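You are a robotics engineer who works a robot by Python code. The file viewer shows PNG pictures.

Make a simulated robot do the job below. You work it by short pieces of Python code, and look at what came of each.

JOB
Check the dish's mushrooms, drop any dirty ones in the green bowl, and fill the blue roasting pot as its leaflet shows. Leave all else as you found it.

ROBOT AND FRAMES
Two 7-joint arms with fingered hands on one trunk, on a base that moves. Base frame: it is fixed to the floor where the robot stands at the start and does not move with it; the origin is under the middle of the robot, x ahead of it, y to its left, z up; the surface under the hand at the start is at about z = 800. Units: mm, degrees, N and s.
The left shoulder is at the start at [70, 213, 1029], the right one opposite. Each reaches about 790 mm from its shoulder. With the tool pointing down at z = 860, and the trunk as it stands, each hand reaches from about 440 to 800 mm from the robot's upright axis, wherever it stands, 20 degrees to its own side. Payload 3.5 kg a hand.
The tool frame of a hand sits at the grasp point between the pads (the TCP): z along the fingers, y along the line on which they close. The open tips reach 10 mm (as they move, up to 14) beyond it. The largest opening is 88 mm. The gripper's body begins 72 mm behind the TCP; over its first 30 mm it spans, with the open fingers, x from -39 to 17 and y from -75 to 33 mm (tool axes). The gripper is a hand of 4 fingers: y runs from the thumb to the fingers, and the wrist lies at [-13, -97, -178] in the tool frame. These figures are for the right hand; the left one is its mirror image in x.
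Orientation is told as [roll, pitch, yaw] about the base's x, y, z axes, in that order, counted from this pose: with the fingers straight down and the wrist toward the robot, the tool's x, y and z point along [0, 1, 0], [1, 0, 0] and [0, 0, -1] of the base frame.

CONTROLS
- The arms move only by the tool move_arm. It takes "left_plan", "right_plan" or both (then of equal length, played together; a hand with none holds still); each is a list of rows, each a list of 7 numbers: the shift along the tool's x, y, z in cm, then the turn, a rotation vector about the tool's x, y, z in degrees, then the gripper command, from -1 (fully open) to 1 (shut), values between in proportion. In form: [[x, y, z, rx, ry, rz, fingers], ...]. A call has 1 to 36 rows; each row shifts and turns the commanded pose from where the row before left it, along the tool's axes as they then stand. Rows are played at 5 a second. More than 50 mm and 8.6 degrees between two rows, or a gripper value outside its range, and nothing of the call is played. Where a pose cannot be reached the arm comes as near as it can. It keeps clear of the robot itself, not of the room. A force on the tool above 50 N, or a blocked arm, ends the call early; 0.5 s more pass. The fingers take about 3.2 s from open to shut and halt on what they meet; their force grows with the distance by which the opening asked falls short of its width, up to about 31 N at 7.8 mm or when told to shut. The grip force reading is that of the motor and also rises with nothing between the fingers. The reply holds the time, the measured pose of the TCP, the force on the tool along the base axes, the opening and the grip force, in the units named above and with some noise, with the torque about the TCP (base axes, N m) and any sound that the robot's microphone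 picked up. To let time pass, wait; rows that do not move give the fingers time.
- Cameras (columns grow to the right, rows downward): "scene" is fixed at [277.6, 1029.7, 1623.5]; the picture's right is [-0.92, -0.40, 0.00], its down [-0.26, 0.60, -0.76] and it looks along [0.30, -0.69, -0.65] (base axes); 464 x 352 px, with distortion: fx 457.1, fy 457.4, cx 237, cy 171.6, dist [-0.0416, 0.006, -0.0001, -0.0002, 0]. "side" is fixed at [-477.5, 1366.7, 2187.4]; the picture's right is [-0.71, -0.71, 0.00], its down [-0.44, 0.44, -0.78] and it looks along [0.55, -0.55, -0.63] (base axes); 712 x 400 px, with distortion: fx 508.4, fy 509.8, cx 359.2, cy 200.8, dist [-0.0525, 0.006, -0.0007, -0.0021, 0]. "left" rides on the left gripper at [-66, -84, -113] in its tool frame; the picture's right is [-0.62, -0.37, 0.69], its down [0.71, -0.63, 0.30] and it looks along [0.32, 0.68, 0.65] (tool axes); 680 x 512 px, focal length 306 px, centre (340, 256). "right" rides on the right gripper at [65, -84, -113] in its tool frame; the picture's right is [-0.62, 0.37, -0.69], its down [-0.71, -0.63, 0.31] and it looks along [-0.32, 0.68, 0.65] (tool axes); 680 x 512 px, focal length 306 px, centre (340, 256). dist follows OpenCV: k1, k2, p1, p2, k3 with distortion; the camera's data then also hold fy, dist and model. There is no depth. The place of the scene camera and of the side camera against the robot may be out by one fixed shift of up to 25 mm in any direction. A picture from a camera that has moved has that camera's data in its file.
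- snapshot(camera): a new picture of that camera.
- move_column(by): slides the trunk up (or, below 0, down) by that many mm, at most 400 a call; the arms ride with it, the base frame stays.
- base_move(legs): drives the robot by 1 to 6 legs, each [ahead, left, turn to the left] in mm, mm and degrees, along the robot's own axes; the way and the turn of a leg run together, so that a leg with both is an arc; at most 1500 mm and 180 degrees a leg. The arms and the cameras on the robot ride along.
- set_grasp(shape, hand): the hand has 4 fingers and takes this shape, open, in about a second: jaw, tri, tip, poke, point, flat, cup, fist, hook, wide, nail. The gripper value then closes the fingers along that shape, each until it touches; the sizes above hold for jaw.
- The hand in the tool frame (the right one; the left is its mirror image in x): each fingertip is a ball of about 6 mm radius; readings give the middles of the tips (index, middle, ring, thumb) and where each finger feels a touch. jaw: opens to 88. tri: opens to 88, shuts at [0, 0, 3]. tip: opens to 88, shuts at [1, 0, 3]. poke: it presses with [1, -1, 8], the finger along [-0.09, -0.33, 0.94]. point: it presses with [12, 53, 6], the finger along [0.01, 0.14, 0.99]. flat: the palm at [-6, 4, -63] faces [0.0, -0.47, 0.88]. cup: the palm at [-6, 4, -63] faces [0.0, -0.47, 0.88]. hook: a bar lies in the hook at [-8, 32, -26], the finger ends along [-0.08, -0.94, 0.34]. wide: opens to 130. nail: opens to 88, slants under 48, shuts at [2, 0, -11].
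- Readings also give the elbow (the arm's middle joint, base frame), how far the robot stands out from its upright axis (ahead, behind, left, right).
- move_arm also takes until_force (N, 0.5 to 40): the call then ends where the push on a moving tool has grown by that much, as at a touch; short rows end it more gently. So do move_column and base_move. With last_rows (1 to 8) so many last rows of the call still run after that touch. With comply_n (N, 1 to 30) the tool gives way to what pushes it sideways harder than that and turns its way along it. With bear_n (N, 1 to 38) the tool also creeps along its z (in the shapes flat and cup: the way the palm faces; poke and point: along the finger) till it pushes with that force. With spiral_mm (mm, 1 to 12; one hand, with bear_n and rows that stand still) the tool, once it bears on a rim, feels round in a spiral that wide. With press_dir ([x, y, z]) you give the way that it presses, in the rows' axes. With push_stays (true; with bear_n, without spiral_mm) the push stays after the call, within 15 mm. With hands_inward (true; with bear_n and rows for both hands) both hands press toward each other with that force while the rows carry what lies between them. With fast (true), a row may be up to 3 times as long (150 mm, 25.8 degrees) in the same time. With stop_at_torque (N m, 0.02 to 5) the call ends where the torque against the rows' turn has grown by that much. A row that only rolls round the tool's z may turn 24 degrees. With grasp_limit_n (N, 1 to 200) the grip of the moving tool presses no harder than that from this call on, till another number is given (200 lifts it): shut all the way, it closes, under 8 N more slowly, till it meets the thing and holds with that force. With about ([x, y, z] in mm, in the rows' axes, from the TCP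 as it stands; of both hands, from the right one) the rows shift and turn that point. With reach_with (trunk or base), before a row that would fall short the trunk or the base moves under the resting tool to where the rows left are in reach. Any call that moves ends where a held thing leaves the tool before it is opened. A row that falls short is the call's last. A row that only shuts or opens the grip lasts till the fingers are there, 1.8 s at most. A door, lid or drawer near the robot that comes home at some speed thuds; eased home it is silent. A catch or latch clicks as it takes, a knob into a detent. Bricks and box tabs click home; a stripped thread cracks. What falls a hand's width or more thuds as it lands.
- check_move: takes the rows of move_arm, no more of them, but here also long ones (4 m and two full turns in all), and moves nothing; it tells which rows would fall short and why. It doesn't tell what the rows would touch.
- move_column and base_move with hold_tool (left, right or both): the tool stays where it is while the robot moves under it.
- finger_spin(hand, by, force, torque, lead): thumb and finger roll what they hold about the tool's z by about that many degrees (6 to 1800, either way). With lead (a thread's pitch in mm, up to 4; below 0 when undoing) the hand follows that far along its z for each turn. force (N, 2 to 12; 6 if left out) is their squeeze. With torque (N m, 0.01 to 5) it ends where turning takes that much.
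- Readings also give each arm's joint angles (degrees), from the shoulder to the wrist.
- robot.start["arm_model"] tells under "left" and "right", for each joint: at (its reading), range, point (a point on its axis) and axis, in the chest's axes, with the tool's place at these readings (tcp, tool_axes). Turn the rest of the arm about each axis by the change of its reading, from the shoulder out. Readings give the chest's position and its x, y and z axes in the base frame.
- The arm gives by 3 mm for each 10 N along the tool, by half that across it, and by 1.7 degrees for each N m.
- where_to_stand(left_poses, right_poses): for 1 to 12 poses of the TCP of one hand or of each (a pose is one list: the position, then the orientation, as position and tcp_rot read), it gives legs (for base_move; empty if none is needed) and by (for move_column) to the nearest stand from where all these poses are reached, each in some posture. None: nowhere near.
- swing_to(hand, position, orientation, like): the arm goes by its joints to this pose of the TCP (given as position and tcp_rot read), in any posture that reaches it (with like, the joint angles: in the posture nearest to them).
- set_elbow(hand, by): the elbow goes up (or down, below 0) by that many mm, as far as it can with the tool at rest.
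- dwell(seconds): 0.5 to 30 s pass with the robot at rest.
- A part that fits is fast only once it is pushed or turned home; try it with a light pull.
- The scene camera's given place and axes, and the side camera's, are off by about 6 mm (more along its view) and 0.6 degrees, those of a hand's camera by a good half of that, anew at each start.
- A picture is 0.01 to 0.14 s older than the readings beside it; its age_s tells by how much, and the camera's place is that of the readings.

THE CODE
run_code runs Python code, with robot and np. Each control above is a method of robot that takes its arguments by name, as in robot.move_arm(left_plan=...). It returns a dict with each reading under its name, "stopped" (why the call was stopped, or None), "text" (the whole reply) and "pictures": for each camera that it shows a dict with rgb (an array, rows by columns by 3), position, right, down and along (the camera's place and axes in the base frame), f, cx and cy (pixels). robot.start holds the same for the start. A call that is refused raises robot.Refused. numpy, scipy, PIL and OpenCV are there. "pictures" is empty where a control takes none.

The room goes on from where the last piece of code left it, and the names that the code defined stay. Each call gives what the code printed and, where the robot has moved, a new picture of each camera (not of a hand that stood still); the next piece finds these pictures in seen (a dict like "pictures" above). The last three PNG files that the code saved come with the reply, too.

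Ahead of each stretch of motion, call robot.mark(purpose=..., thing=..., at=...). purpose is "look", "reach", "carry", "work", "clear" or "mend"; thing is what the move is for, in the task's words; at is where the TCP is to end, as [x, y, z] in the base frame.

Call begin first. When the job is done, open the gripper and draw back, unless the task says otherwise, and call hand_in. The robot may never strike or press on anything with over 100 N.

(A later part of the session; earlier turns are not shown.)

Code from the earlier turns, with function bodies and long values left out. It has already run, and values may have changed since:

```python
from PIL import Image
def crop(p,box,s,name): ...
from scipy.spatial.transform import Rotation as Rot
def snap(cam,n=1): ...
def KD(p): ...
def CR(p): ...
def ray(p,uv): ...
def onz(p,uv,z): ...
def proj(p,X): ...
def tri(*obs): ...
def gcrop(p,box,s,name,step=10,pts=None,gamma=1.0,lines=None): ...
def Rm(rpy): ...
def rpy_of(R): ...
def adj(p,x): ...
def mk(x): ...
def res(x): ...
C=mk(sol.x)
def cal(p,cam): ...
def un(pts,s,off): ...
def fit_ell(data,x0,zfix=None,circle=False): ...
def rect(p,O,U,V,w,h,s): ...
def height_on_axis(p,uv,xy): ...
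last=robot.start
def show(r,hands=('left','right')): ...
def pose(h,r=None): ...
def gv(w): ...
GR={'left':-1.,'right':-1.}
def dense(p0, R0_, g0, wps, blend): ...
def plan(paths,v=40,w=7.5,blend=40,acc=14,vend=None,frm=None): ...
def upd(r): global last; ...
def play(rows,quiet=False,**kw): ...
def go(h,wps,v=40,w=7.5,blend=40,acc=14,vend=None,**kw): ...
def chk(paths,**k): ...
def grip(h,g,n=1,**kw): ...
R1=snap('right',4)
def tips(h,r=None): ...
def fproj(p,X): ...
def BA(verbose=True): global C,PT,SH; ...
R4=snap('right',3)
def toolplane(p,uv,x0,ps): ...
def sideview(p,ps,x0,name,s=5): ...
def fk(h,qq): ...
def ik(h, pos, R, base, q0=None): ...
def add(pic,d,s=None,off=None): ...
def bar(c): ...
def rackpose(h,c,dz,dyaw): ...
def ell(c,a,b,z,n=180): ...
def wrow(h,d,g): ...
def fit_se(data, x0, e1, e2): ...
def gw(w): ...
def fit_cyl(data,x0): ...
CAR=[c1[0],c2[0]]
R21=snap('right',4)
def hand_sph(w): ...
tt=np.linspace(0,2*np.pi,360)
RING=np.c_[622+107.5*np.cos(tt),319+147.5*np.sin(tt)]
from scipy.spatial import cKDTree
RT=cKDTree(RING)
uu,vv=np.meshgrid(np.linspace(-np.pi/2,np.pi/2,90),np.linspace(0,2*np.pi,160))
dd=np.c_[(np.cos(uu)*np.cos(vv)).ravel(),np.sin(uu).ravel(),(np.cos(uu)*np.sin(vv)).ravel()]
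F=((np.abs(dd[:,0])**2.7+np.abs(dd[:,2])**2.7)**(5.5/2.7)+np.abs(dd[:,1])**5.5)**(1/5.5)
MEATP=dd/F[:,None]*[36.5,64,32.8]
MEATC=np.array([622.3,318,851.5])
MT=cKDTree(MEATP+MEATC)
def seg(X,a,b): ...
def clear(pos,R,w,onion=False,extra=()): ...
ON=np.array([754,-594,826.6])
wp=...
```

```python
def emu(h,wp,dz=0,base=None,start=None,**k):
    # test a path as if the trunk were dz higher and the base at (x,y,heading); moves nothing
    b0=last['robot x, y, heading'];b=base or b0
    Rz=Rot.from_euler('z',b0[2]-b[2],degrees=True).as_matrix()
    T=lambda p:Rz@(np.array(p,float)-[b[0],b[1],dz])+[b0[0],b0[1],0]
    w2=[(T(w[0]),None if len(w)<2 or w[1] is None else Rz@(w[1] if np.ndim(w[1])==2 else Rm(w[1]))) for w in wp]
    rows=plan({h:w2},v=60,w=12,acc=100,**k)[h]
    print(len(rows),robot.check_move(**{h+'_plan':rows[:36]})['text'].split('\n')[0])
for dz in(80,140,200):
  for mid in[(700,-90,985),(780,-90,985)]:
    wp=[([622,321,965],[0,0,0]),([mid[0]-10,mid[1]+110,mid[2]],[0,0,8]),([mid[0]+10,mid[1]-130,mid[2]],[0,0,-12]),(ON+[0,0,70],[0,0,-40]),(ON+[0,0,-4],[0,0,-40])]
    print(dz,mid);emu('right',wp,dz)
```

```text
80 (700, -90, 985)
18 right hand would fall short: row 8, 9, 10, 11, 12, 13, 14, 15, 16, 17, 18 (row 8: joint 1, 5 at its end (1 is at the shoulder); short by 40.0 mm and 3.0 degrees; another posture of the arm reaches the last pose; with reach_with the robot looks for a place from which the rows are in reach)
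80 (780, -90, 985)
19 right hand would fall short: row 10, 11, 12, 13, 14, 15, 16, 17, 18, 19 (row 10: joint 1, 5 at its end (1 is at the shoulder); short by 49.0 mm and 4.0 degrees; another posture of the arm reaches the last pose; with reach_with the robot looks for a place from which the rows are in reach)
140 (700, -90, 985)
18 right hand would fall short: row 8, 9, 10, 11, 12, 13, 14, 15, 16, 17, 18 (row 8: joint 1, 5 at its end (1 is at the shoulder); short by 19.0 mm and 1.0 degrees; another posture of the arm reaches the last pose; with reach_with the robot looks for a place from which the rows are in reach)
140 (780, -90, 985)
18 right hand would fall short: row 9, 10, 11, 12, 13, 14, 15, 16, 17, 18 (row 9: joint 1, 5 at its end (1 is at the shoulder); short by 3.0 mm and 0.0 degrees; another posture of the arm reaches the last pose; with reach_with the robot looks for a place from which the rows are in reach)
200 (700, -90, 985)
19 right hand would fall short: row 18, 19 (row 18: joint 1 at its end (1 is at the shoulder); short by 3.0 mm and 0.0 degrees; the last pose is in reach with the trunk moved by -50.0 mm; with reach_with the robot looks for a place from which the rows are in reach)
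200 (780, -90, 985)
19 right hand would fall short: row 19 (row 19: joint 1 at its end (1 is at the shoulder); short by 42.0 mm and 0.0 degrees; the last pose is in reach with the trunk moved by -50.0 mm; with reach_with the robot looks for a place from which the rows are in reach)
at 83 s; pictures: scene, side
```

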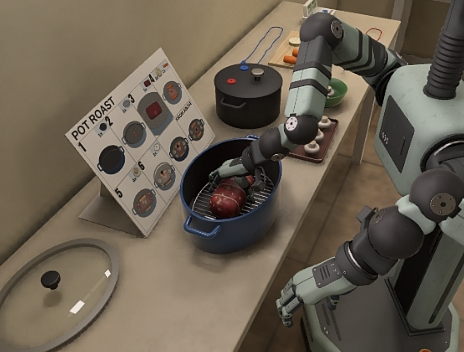

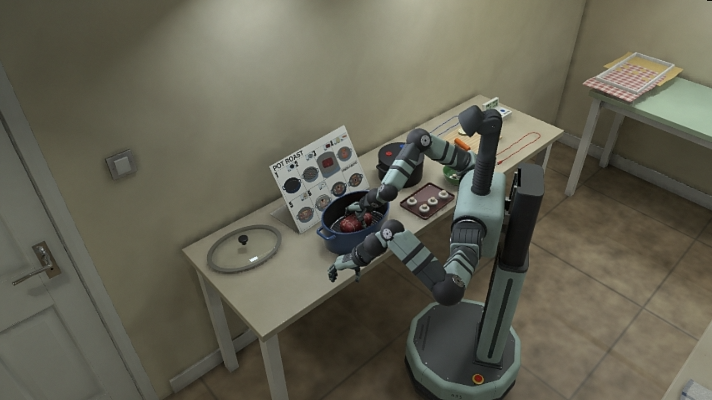

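```python
B=(170,-60,0)
wp=[([675,-50,990],[0,0,-30]),([705,-350,975],[0,0,-30]),(ON+[0,0,70],[0,0,-30]),(ON+[0,0,-4],[0,0,-30]),(ON+[0,0,90],[0,0,-30]),([660,-330,975],[0,0,-10]),([622,110,975],[0,0,45])]
emu('right',wp,0,B)
for B in[(170,150,0),(170,120,0),(130,130,0),(130,170,-5),(100,100,5)]:
    print(B)
    for car,x in((CAR[1],686),(CAR[0],556)):
        c=car[:3];o=[0,0,car[5]]
        wp=[([622,320,960],[0,0,45]),([610,0,965],[0,0,25]),([610,-250,950],[0,0,5]),(c+[0,0,60],o),(c,o),(c+[0,0,70],o),([610,-250,960],[0,0,20]),([x,319,960],[0,0,90]),([x,319,832],[0,0,90])]
        emu('right',wp,0,B)
```

```text
26 every row is in reach
(170, 150, 0)
37 every row is in reach
36 every row is in reach
(170, 120, 0)
37 every row is in reach
36 every row is in reach
(130, 130, 0)
37 right hand would fall short: row 35, 36 (row 35: joint 2 at its end (1 is at the shoulder); short by 9.0 mm and 1.0 degrees; another posture of the arm reaches the last pose; with reach_with the robot looks for a place from which the rows are in reach)
36 every row is in reach
(130, 170, -5)
38 right hand would fall short: row 36 (row 36: joint 2 at its end (1 is at the shoulder); short by 7.0 mm and 1.0 degrees; the last pose is in reach with the trunk moved by 50.0 mm; with reach_with the robot looks for a place from which the rows are in reach)
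36 every row is in reach
(100, 100, 5)
37 right hand would fall short: row 35, 36 (row 35: the arm is stretched; short by 33.0 mm and 4.0 degrees; no clear posture reaches the last pose from here; it does with the base 100.0 mm ahead and 0.0 to the left; it does with the tool turned by [28.0, -10.0, 0.0] degrees about the base axes; with reach_with the robot looks for a place from which the rows are in reach)
36 every row is in reach
at 83 s; pictures: scene, side
```

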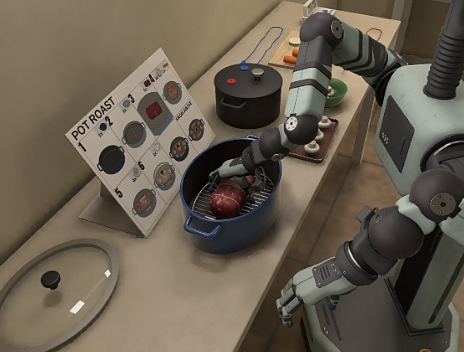

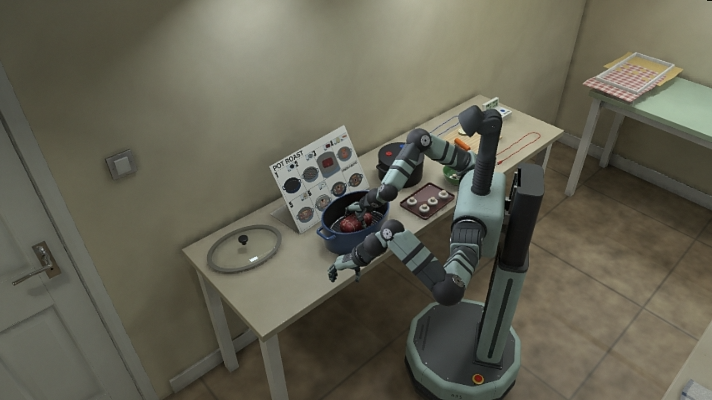

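```python
def base_to(x,y,hd,**kw):
    b=last['robot x, y, heading'];th=hd-b[2];d=Rot.from_euler('z',-b[2]-th/2,degrees=True).apply([x-b[0],y-b[1],0])/np.sinc(th/360)
    r=upd(robot.base_move(legs=[[float(d[0]),float(d[1]),float(th)]],**kw));show(r);return r
def safe_go(h,wp,v=40,w=7.5,blend=40,acc=14,vend=None,**kw):
    rows=plan({h:wp},v,w,blend,acc,vend);t=robot.check_move(**{h+'_plan':rows[h][:36]})['text']
    if not t.startswith('every row'): raise RuntimeError(t)
    return play(rows,**kw)
r=safe_go('right',[([622,321,915],[0,0,0]),([622,300,990],[0,0,0])],v=35,acc=10)
R22=snap('right',3)
robot.mark(purpose='reach',thing='onion slice',at=[755,-592,824])
r=base_to(170,-50,0)
S22=snap('scene',8)
oO=[0,0,-30];tO=np.array([754,-594,820.8])-Rm(oO)@[-2,0,3]
r=safe_go('right',[([705,-330,980],oO,gw(82)),(tO+[0,0,70],oO,gw(76)),(tO+[0,0,30],oO,gw(76))],blend=[80,35],vend=8)
R23=snap('right',3)
gcrop(R23,(200,180,440,420),4,'a.png',step=20,pts=proj(cal(R23,'right'),list(ell(ON,28,28,ON[2],36))+[ON]))
Image.fromarray(R22['rgb']).save('b.png')
```

```text
rows 8
t 84.7 stopped: None base [187.0, 62.9, 30.1] chest [186.0, 63.9, 1028.8]
right position=[622.5, 301.0, 990.1] tcp_rot=[0.1, 0.3, 0.2] ft_force=[-0.1, 0.3, 0.1] torque=[0.01, -0.02, 0.0] width=92.1 grasp_force=0.0 q [149.0, -9.1, 54.2, 89.5, 69.2, -27.6, 26.0]
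   right joints allow a turn about the tool's z of [10.0, -200.0]
t 87.0 stopped: None base [167.0, -52.4, 0.1] chest [170.1, -50.5, 1030.0]
left position=[595.2, 361.2, 986.3] tcp_rot=[0.3, 0.2, 0.1] ft_force=[0.2, -0.2, 0.3] torque=[0.01, 0.03, 0.0] width=59.8 grasp_force=0.1 q [170.9, 76.5, 43.0, 110.0, 83.3, -7.2, -60.4]
right position=[666.3, -64.0, 990.3] tcp_rot=[0.1, 0.2, -29.9] ft_force=[0.1, 0.9, -0.1] torque=[0.0, 0.01, -0.01] width=92.1 grasp_force=0.0 q [149.0, -9.1, 54.2, 89.5, 69.3, -27.6, 26.0]
rows 19
t 91.7 stopped: None base [167.0, -52.5, 0.1] chest [170.3, -51.4, 1029.6]
right position=[754.9, -591.4, 851.6] tcp_rot=[0.1, 0.2, -29.9] ft_force=[1.6, -0.1, 0.4] torque=[-0.04, 0.0, 0.0] width=76.0 grasp_force=0.2 q [131.7, 46.5, 13.8, 67.3, 32.5, -12.6, -33.7]
   right joints allow a turn about the tool's z of [50.0, -60.0]
at 92 s; pictures: scene, right, left, side, a.png, b.png
```

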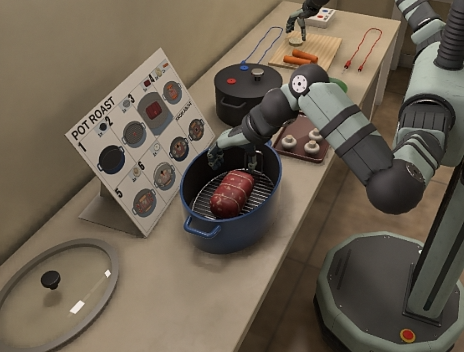

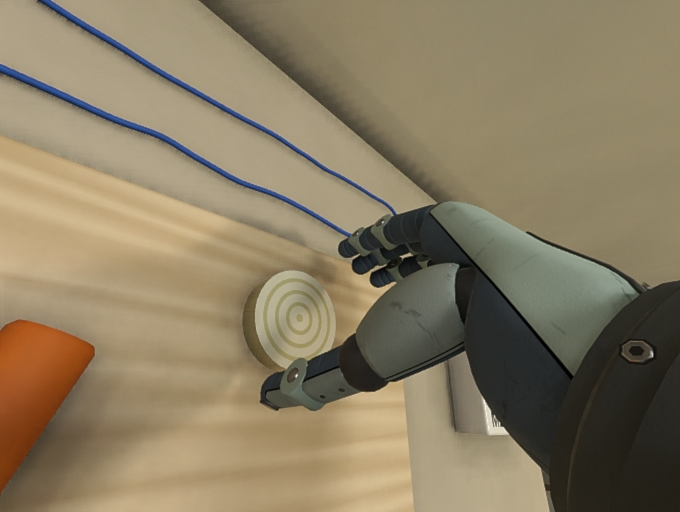

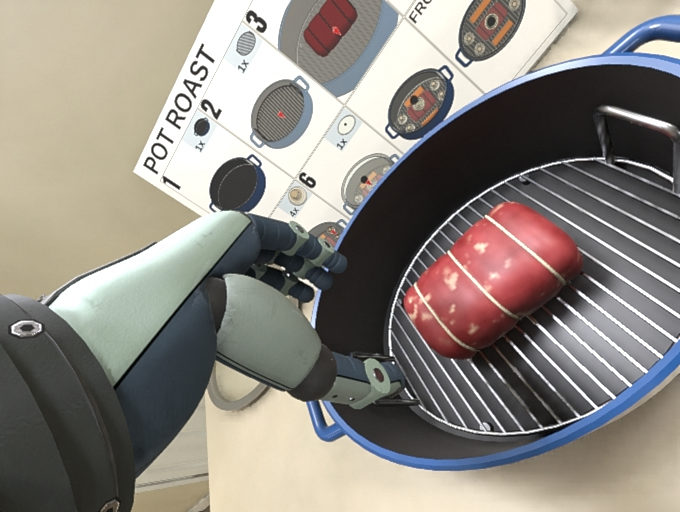

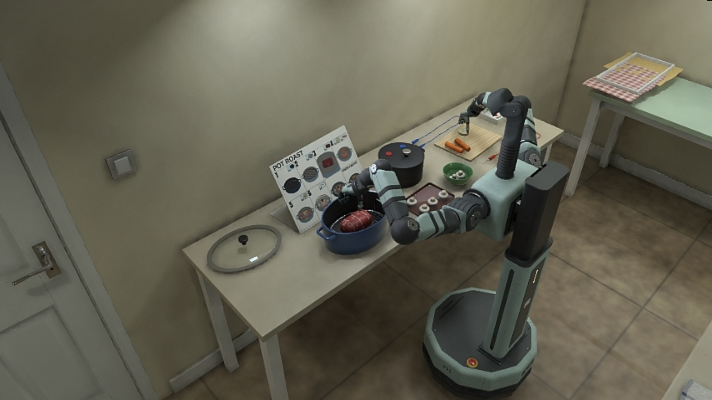

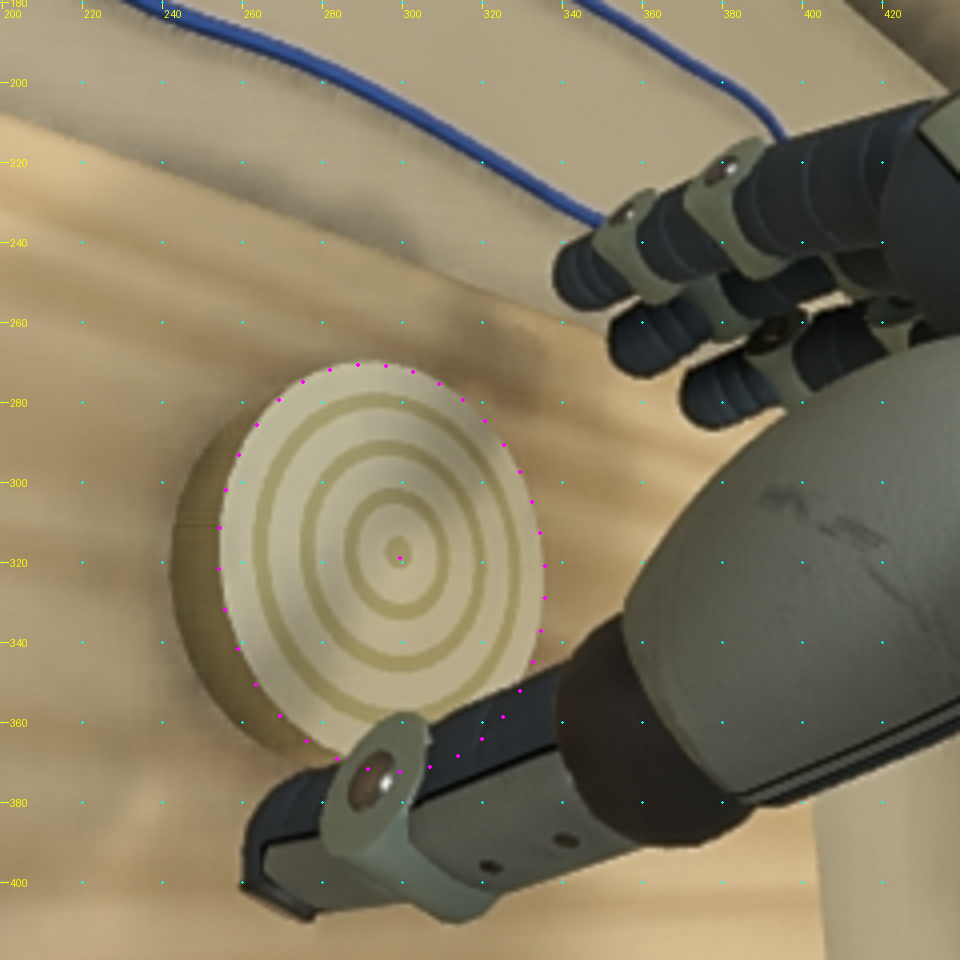

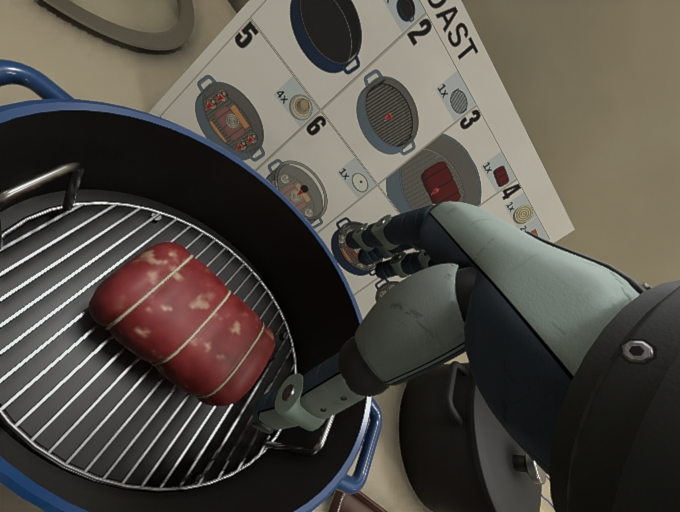

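```python
L23=snap('left',3)
c23=cal(R23,'right')
for z in(812,814,816): print(z,proj(c23,ell(ON,28,28,z,72))[:,0].min())
EST={}
_pose=pose
def pose(h,r=None):
    if r is None and h in EST: return EST[h]
    return _pose(h,r)
def upd(r,rows=None):
    global last
    old={h:pose(h) for h in('left','right')};last={**last,**r}
    for h in old:
        pm,Rmm=_pose(h)
        if rows is None or r['stopped']: EST[h]=(pm,Rmm);continue
        p,R=old[h]
        for row in rows.get(h,[]): p=p+R@np.array(row[:3])*10;R=R@Rot.from_rotvec(np.radians(row[3:6])).as_matrix()
        k=1 if np.linalg.norm(p-pm)>5 else .4
        EST[h]=(p+k*(pm-p),R@Rot.from_rotvec(k*Rot.from_matrix(R.T@Rmm).as_rotvec()).as_matrix())
    return r
def play(rows,quiet=False,**kw):
    N=len(next(iter(rows.values())))
    for i in range(0,N,36):
        part={h:x[i:i+36] for h,x in rows.items()}
        r=upd(robot.move_arm(**{h+'_plan':x for h,x in part.items()},**kw),part)
        for h,x in part.items(): GR[h]=x[-1][6]
        if r['stopped']: break
    if not quiet: print('rows',N); show({**{k:last[k] for k in robot.start},**r},rows.keys())
    return r
EST['right']=((_pose('right')[0]+tO+[0,0,30])/2,Rm(oO))
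r=go('right',[(tO+[0,.5,.6],oO,gw(70))],v=12,acc=6,vend=4)
if r['right_ft_force'][2]<4:
    r=grip('right',1,2,grasp_limit_n=10);print(r['right_fingertips'])
```

```text
812 240.0301121213834
814 241.867862675134
816 243.73605034717121
rows 5
t 93.2 stopped: None base [167.0, -52.5, 0.1] chest [170.1, -51.2, 1029.6]
right position=[756.1, -590.9, 823.5] tcp_rot=[0.1, 0.1, -29.9] ft_force=[0.3, -0.6, 1.3] torque=[-0.05, -0.04, 0.02] width=72.6 grasp_force=0.0 q [128.0, 47.3, 14.3, 67.6, 29.8, -10.1, -32.8]
   right_touch [None, [-8.5, 42.8, 10.2], None, None]
   right joints allow a turn about the tool's z of [50.0, -60.0]
rows 2
t 95.0 stopped: None base [167.0, -52.4, 0.1] chest [170.1, -51.1, 1029.6]
right position=[756.3, -591.1, 823.4] tcp_rot=[0.1, 0.1, -29.9] ft_force=[0.7, 0.9, 1.0] torque=[-0.01, 0.01, 0.03] width=50.3 grasp_force=10.1 q [127.9, 47.2, 14.3, 67.4, 29.7, -10.2, -32.8]
   left_mean force [-0.04, 0.01, 0.01]
   right_mean force [-0.08, 0.06, 1.7]
   right_touch [[4.4, 26.7, 4.4], [-7.6, 27.8, 3.4], [-20.8, 22.1, 0.3], [0.4, -26.9, 2.9]]
   right joints allow a turn about the tool's z of [50.0, -60.0]
[[5.1, 30.3, 2.5], [-8.3, 31.9, 3.1], [-23.8, 25.4, -0.9], [0.6, -30.6, 2.6]]
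at 95 s; pictures: scene, right, side
```

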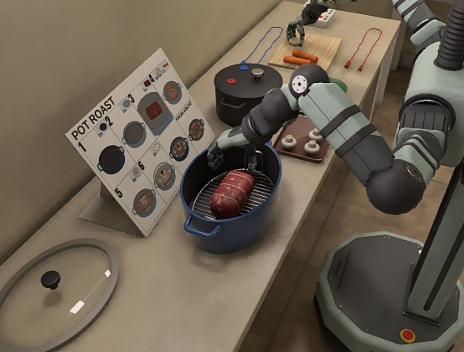

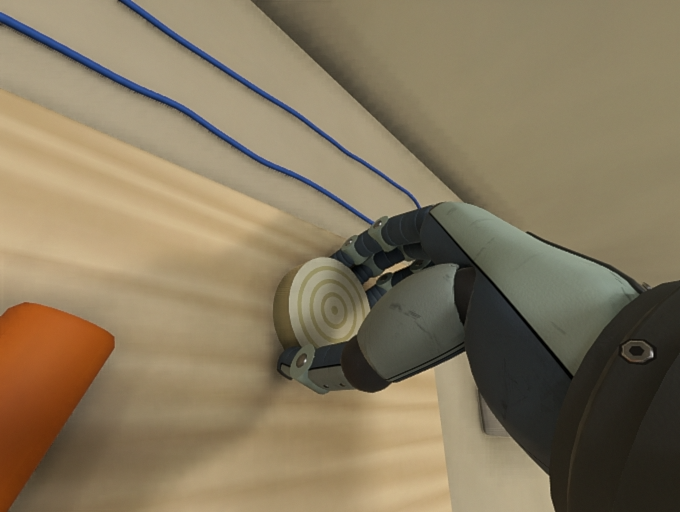

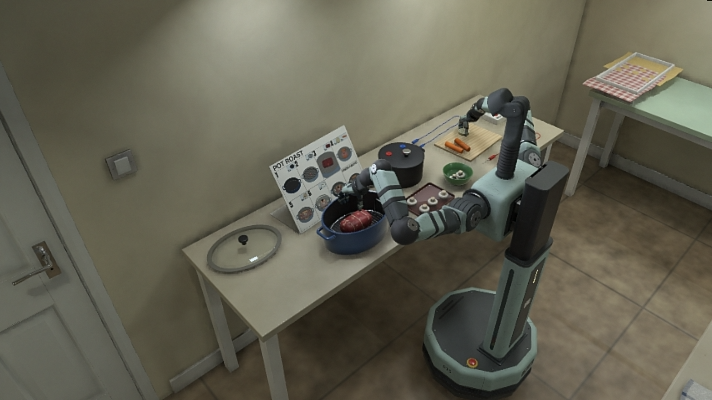

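```python
BZ=819
mt=fit_se([(cal(R22,'right'),[(89,306),(100,285),(125,263),(160,242),(180,246),(212,273),(250,307),(275,342),(262,375),(240,400),(218,405),(180,388),(130,352),(97,322)],1),
 (cal(L23,'left'),[(403,302),(412,284),(432,264),(468,232),(508,202),(545,219),(575,244),(582,264),(572,279),(545,303),(498,338),(460,359),(432,347),(413,324)],1)],[622,318,851,36,62,32,0],2.7,5.5);print(*mt)
robot.mark(purpose='carry',thing='onion slice',at=[621,320,894])
p,_=pose('right')
r=safe_go('right',[(p+[0,0,75],oO),([625,-300,968],[0,0,0]),([617,118,965],[0,0,45])],blend=[40,120],acc=8,vend=12)
r=base_to(170,146,0)
R24=snap('right',3)
```

```text
[624.4 318.6 849.   36.2  65.2  30.   -0.6   4.    5.2] [ 0.2  0.   0.4  0.1 -0.4 -1.2  0.  -0.5  0.1 -0.7 -0.4 -0.   0.8  0.2  0.6  1.   0.8 -0.6  0.6  0.2  0.3  0.3 -0.2  0.  -0.6 -0.1 -0.9 -0.1 -0.   0.1  0. ]
rows 25
t 101.2 stopped: None base [167.0, -52.4, 0.1] chest [170.4, -47.9, 1028.5]
right position=[616.8, 118.9, 964.6] tcp_rot=[0.2, -0.2, 44.9] ft_force=[0.1, 0.4, -0.2] torque=[-0.05, -0.02, -0.02] width=50.1 grasp_force=10.4 q [140.6, -7.3, 64.0, 89.7, 34.7, -16.7, -21.5]
   right_touch [[3.2, 26.8, 2.4], [-8.2, 27.2, 2.4], [-20.4, 21.8, -0.7], [0.0, -27.2, 3.2]]
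   right joints allow a turn about the tool's z of [20.0, -90.0]
t 103.6 stopped: None base [168.6, 146.3, 0.4] chest [172.0, 151.3, 1029.7]
left position=[598.3, 564.1, 986.3] tcp_rot=[0.3, 0.2, 0.1] ft_force=[0.0, -0.6, 0.5] torque=[0.03, 0.03, 0.03] width=59.8 grasp_force=0.1 q [170.9, 76.5, 43.0, 110.0, 83.3, -7.2, -60.3]
right position=[619.1, 318.0, 965.7] tcp_rot=[0.0, -0.2, 44.9] ft_force=[0.0, 0.9, 0.4] torque=[0.04, 0.0, 0.0] width=50.1 grasp_force=9.7 q [140.8, -7.4, 63.9, 89.7, 34.9, -16.8, -21.5]
   right_touch [[4.4, 27.4, 3.9], [-7.2, 28.6, 3.3], [-21.4, 21.4, 0.1], [0.2, -28.2, 3.2]]
at 104 s; pictures: scene, right, left, side
```

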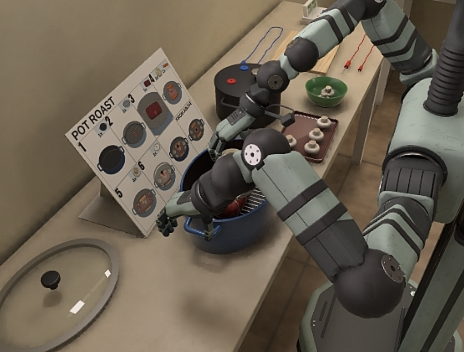

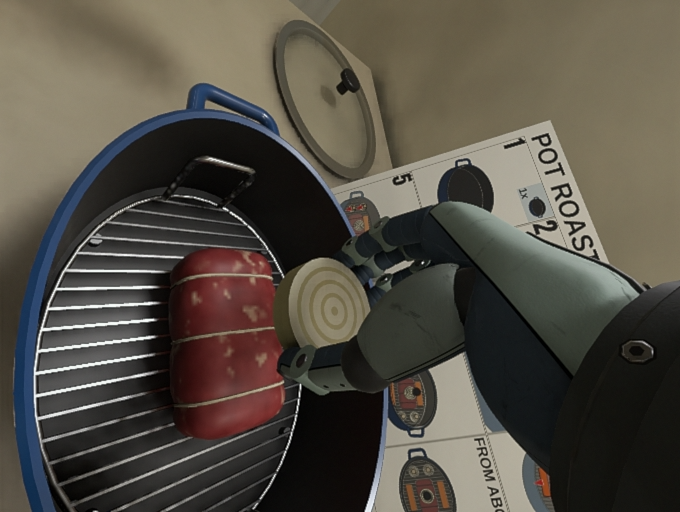

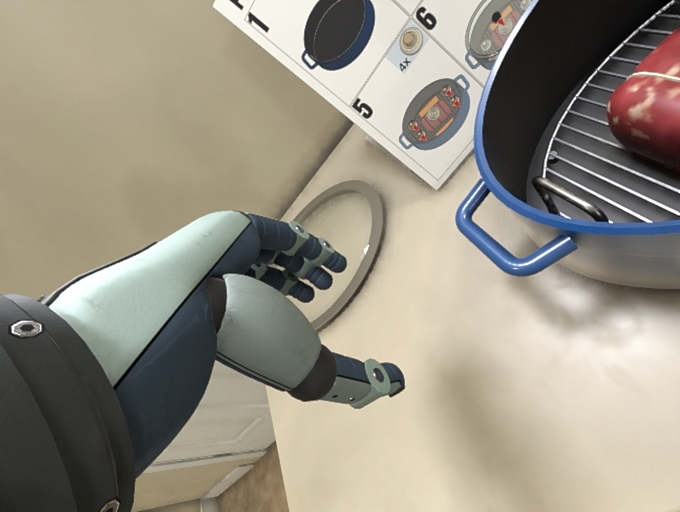

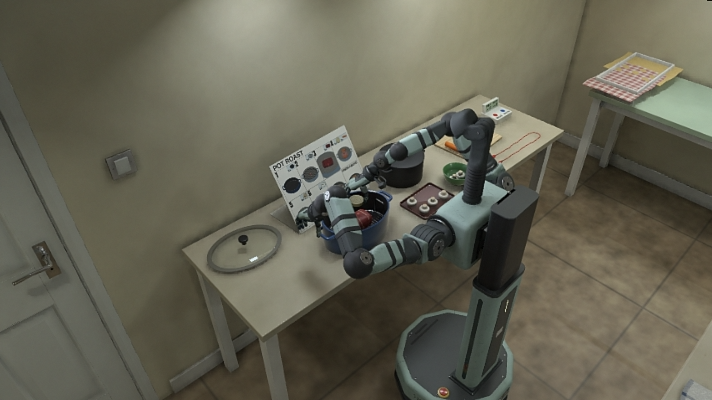

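```python
L24=snap('left',3)
r=safe_go('right',[([622.1,319.9,897],[0,0,45])],v=20,acc=8,vend=5)
r=go('right',[([622.1,319.9,884],[0,0,45])],v=2,until_force=2)
```

```text
rows 7
t 105.3 stopped: None base [168.5, 146.3, 0.4] chest [172.1, 151.8, 1029.6]
right position=[622.9, 319.7, 896.4] tcp_rot=[-0.1, -0.1, 44.9] ft_force=[0.4, -0.7, -0.4] torque=[-0.02, -0.01, -0.01] width=50.1 grasp_force=9.6 q [134.1, -10.1, 59.9, 92.8, 31.8, -7.1, -20.7]
   right_touch [[4.1, 27.8, 3.1], [-7.7, 28.6, 2.9], [-21.4, 21.3, -0.4], [0.3, -28.3, 2.6]]
   right joints allow a turn about the tool's z of [10.0, -100.0]
rows 7
t 107.1 stopped: stopped in row 6 (right hand): the force on the tool changed by as much as was asked; the commanded pose now lies on the row's line, as far along as the tool got base [168.5, 146.3, 0.4] chest [171.8, 151.8, 1029.6]
right position=[623.4, 320.3, 889.7] tcp_rot=[-0.1, -0.1, 44.9] ft_force=[-0.2, -0.9, 0.5] torque=[-0.01, 0.03, 0.02] width=50.4 grasp_force=10.0 q [133.5, -10.3, 59.4, 93.0, 31.4, -6.4, -20.7]
   right_touch [[4.3, 27.0, 3.3], [-7.6, 28.0, 2.8], [-20.2, 21.8, 0.0], [-0.3, -28.2, 2.7]]
   right joints allow a turn about the tool's z of [10.0, -100.0]
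   stopped in row 6 (right hand) the force on the tool changed by as much as was asked; the commanded pose now lies on the row's line, as far along as the tool got
at 107 s; pictures: scene, right, side
```

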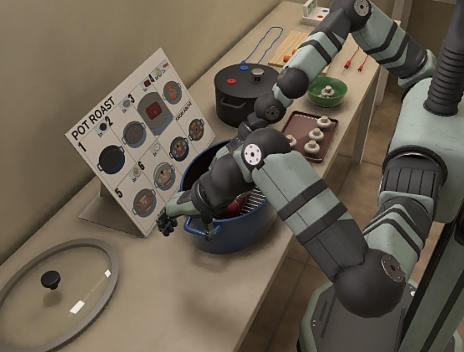

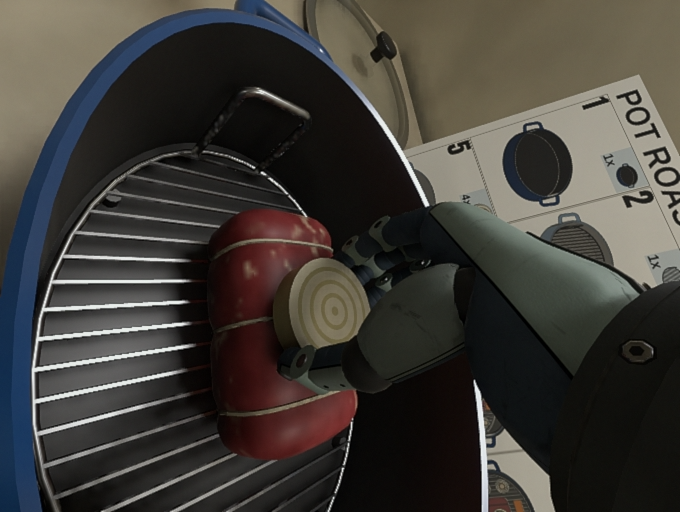

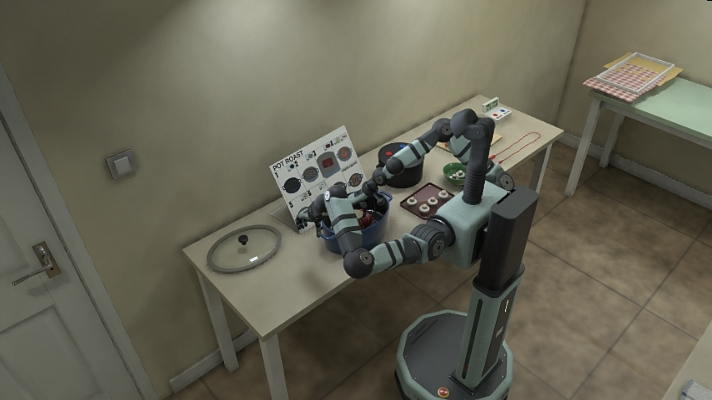

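```python
robot.mark(purpose='clear',thing='onion slice',at=[622,320,960])
r=grip('right',gw(72),1)
car=CAR[0];oC=[0,0,car[5]];tC=np.r_[car[:2],830]-Rm(oC)@[-2,0,0]
robot.mark(purpose='reach',thing='carrot',at=[float(x) for x in tC])
r=safe_go('right',[([622,320,962],[0,0,45],gw(76)),([600,0,968],[0,0,22],gw(90)),([610,-250,950],[0,0,5],gw(105)),(tC+[0,0,70],oC,gw(118)),(tC+[0,0,20],oC,gw(118))],v=44,blend=[35,100,100,35],vend=8)
R25=snap('right',3);L25=snap('left',3)
def carpts(car):
    a=np.array([np.cos(np.radians(car[5])),np.sin(np.radians(car[5])),0]);b=np.cross([0,0,1],a);t=np.linspace(0,2*np.pi,24)[:,None]
    return np.vstack([car[:3]+s*a*car[4]+car[3]*(np.cos(t)*b+np.sin(t)*[0,0,1]) for s in(-1,1)])
gcrop(R25,(200,180,440,480),4,'a.png',step=20,pts=proj(cal(R25,'right'),carpts(car)));print(r['right_fingertips'])
Image.fromarray(L25['rgb']).save('b.png')
```

```text
rows 1
t 108.4 stopped: None base [168.5, 146.3, 0.4] chest [172.0, 151.8, 1029.6]
right position=[622.7, 321.2, 889.3] tcp_rot=[-0.1, -0.1, 44.9] ft_force=[-0.3, 0.0, 1.2] torque=[0.03, 0.02, 0.0] width=73.1 grasp_force=0.1 q [133.5, -10.4, 59.5, 93.0, 31.4, -6.2, -20.6]
   left_mean force [-0.02, 0.08, -0.02]
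   right_mean force [0.03, 0.07, 0.14]
   right joints allow a turn about the tool's z of [10.0, -100.0]
rows 25
t 114.5 stopped: None base [168.5, 146.3, 0.4] chest [172.1, 149.4, 1030.2]
right position=[699.3, -431.7, 849.7] tcp_rot=[-0.2, 0.2, -0.4] ft_force=[-0.2, -0.2, 0.9] torque=[0.0, 0.0, 0.01] width=118.0 grasp_force=0.1 q [130.4, 67.9, 36.3, 60.1, 44.1, -23.3, -87.9]
   right joints allow a turn about the tool's z of [90.0, -40.0]
[[4.9, 63.9, -6.6], [-9.0, 65.2, -5.8], [-23.4, 65.6, -8.9], [0.4, -65.5, -8.9]]
at 115 s; pictures: scene, right, side, a.png, b.png
```

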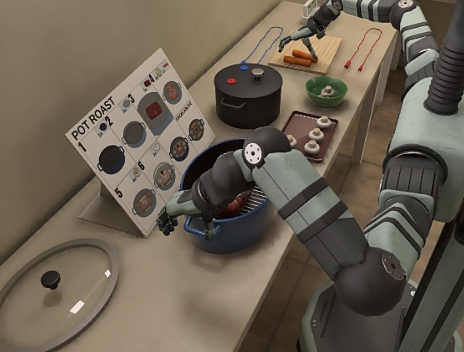

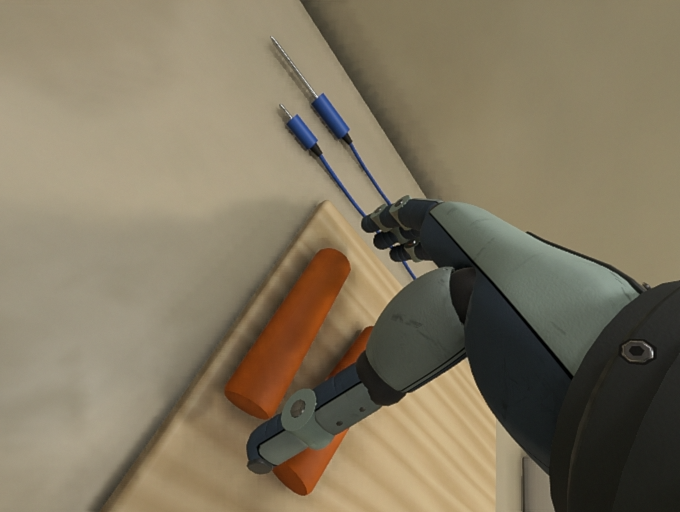

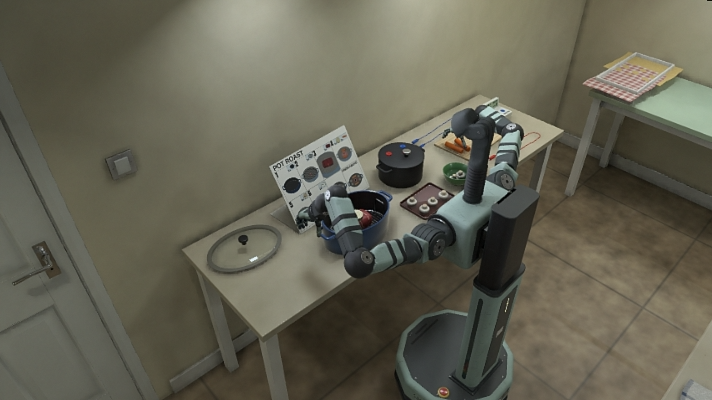

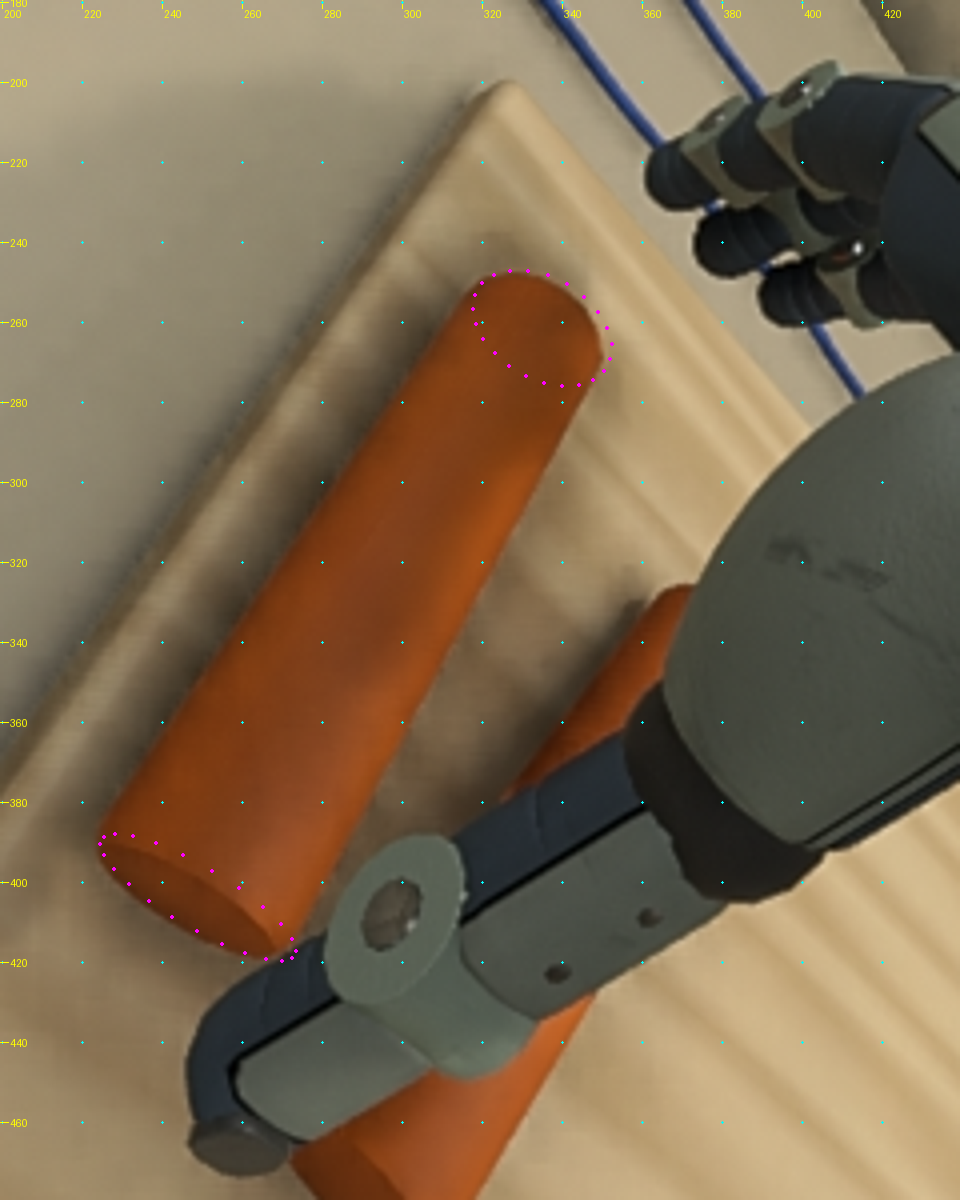

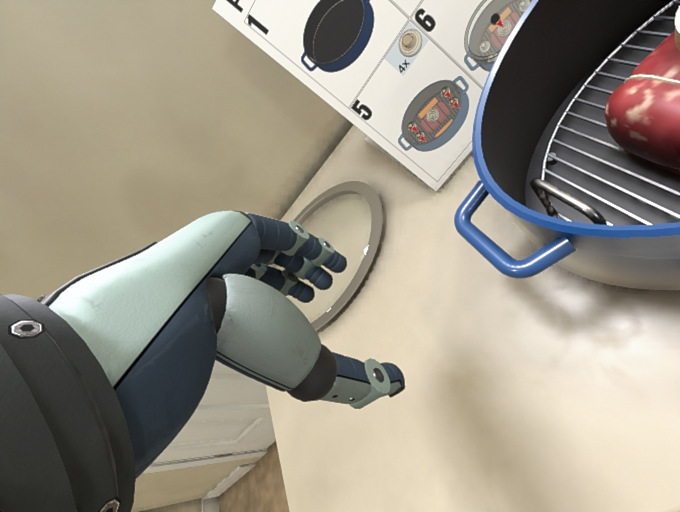

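```python
r=go('right',[(tC+[0,0.5,-1.5],oC,gw(114))],v=10,acc=6,vend=4)
r=grip('right',1,2,grasp_limit_n=9);print(r['right_fingertips'])
R26=snap('right',3);gcrop(R26,(200,180,440,480),4,'a.png',step=20,pts=proj(cal(R26,'right'),carpts(car)))
```

```text
rows 5
t 115.9 stopped: None base [168.5, 146.3, 0.4] chest [172.1, 149.3, 1030.2]
right position=[698.0, -430.8, 828.9] tcp_rot=[-0.1, 0.3, -0.3] ft_force=[0.2, -0.5, 0.4] torque=[0.05, -0.01, 0.02] width=115.1 grasp_force=0.0 q [127.9, 69.1, 36.4, 61.7, 41.1, -22.0, -86.9]
   right joints allow a turn about the tool's z of [90.0, -40.0]
rows 2
t 117.7 stopped: None base [168.5, 146.3, 0.4] chest [171.7, 149.7, 1030.2]
right position=[697.6, -430.7, 830.7] tcp_rot=[-0.2, 0.3, -0.4] ft_force=[-1.2, 0.4, 2.7] torque=[0.02, 0.13, 0.0] width=94.1 grasp_force=8.8 q [128.0, 68.9, 36.3, 61.5, 41.3, -22.1, -86.9]
   left_mean force [0.05, -0.04, -0.03]
   right_mean force [-0.13, 0.1, 0.51]
   right_touch [[5.5, 49.9, -2.2], [-9.4, 49.6, 1.7], None, [1.0, -50.4, -6.1]]
   right joints allow a turn about the tool's z of [90.0, -40.0]
[[4.5, 55.1, 0.2], [-9.1, 53.9, 2.7], [-23.5, 48.6, 0.2], [0.5, -54.9, -1.7]]
at 118 s; pictures: scene, right, side, a.png
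```

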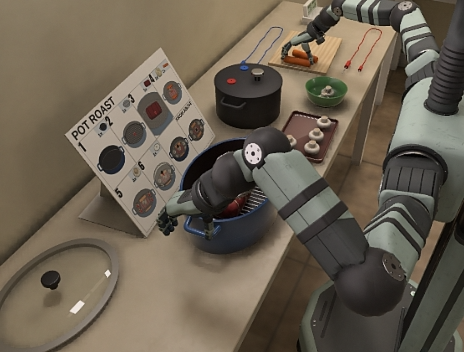

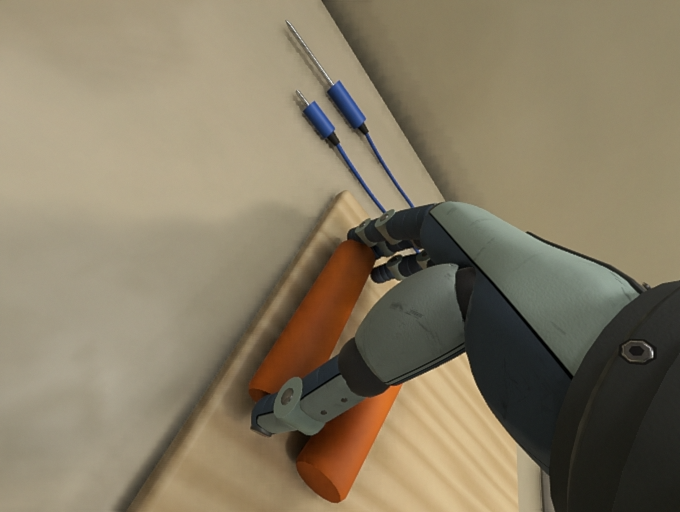

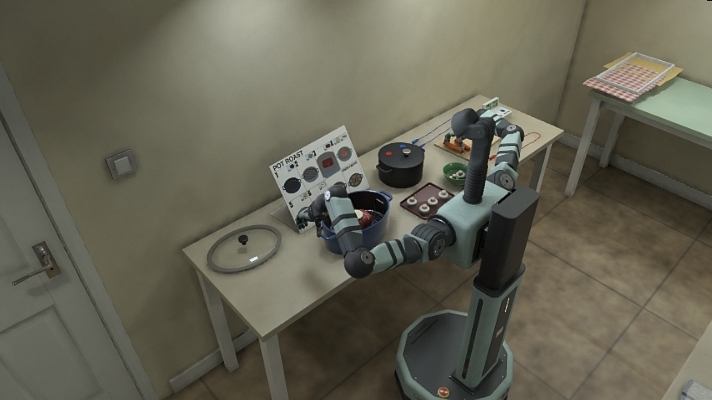

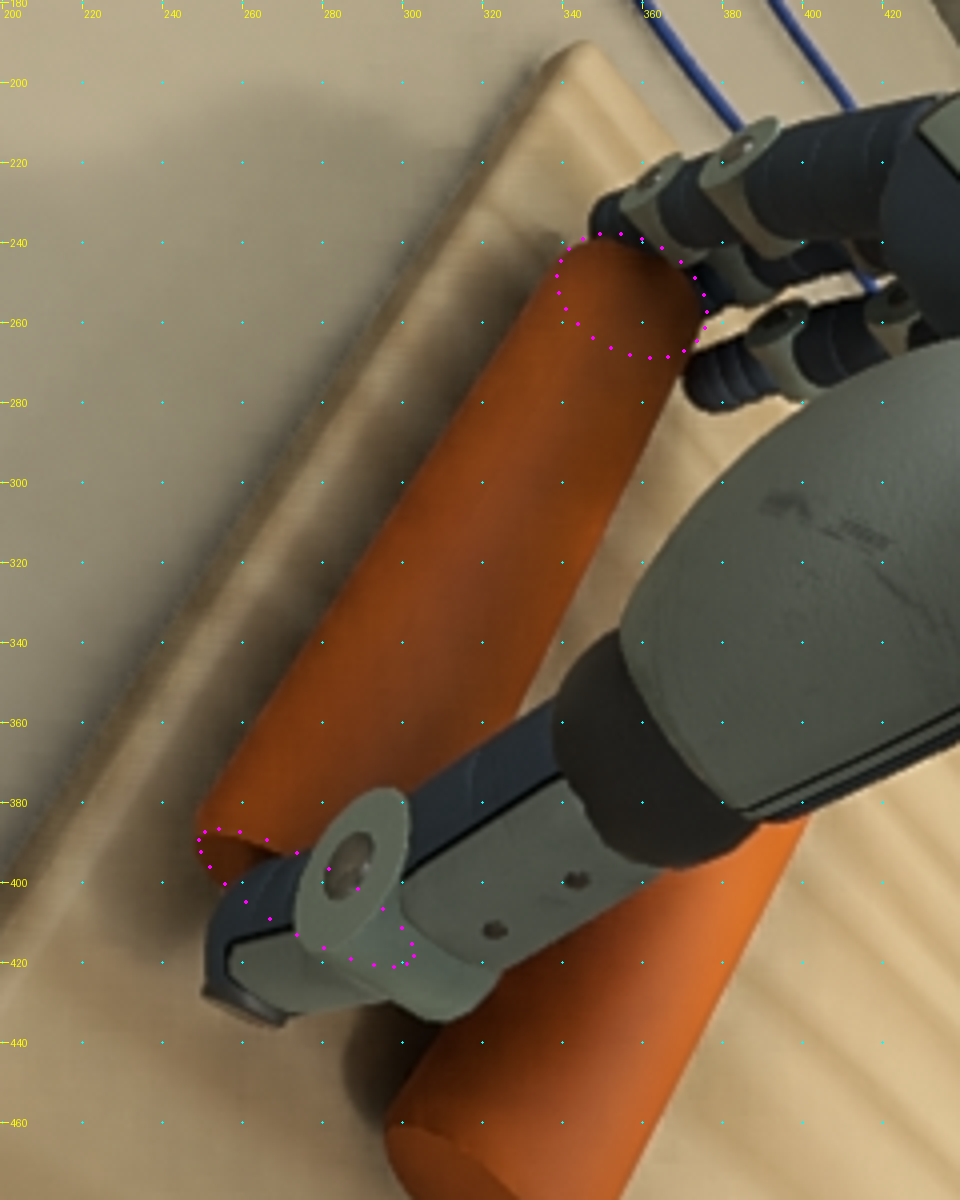

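```python
def RyT(a): return Rot.from_euler('y',a,degrees=True).as_matrix()
RF=Rm([0,0,90])@RyT(-6);cT=np.array([-2.5,0,3.5]);cF=np.array([686,318.5,831.5]);tF=cF-RF@cT;print(tF,rpy_of(RF))
robot.mark(purpose='carry',thing='carrot',at=[float(x) for x in tF])
p,_=pose('right')
r=safe_go('right',[(p+[0,0,75],oC),([612,-270,970],[0,0,18]),([610,10,975],[0,0,55]),(tF+[-6,0,130],RF),(tF+[-2,0,88],RF)],v=40,blend=[35,100,100,30],acc=7,vend=7)
R27=snap('right',3);c27=cal(R27,'right');print(r['right_fingertips'])
ps=_pose('right');cc=ps[0]+ps[1]@cT
gcrop(R27,(100,60,520,512),2.7,'a.png',step=20,gamma=.6,pts=proj(c27,np.vstack([carpts(np.r_[cc,12.5,49.3,90]),ell((622,319),147.5,107.5,912.5)])))
```

```text
[683.1 318.5 834.7] [-6.  0. 90.]
rows 28
t 123.8 stopped: None base [168.5, 146.3, 0.4] chest [173.1, 152.6, 1029.7]
right position=[682.8, 319.2, 924.8] tcp_rot=[-6.0, 0.2, 89.9] ft_force=[-0.3, -0.1, 0.7] torque=[0.0, 0.02, 0.0] width=96.1 grasp_force=8.7 q [120.8, -7.0, 61.7, 64.8, 25.5, -37.9, -79.6]
   right_touch [[4.8, 48.9, -2.0], [-8.8, 48.9, 2.2], None, [0.4, -51.1, -6.0]]
   right joints allow a turn about the tool's z of [70.0, -30.0]
[[5.4, 53.2, -0.1], [-9.1, 52.7, 2.6], [-23.5, 48.6, 0.2], [-0.3, -54.7, -2.8]]
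at 124 s; pictures: scene, right, side, a.png
```

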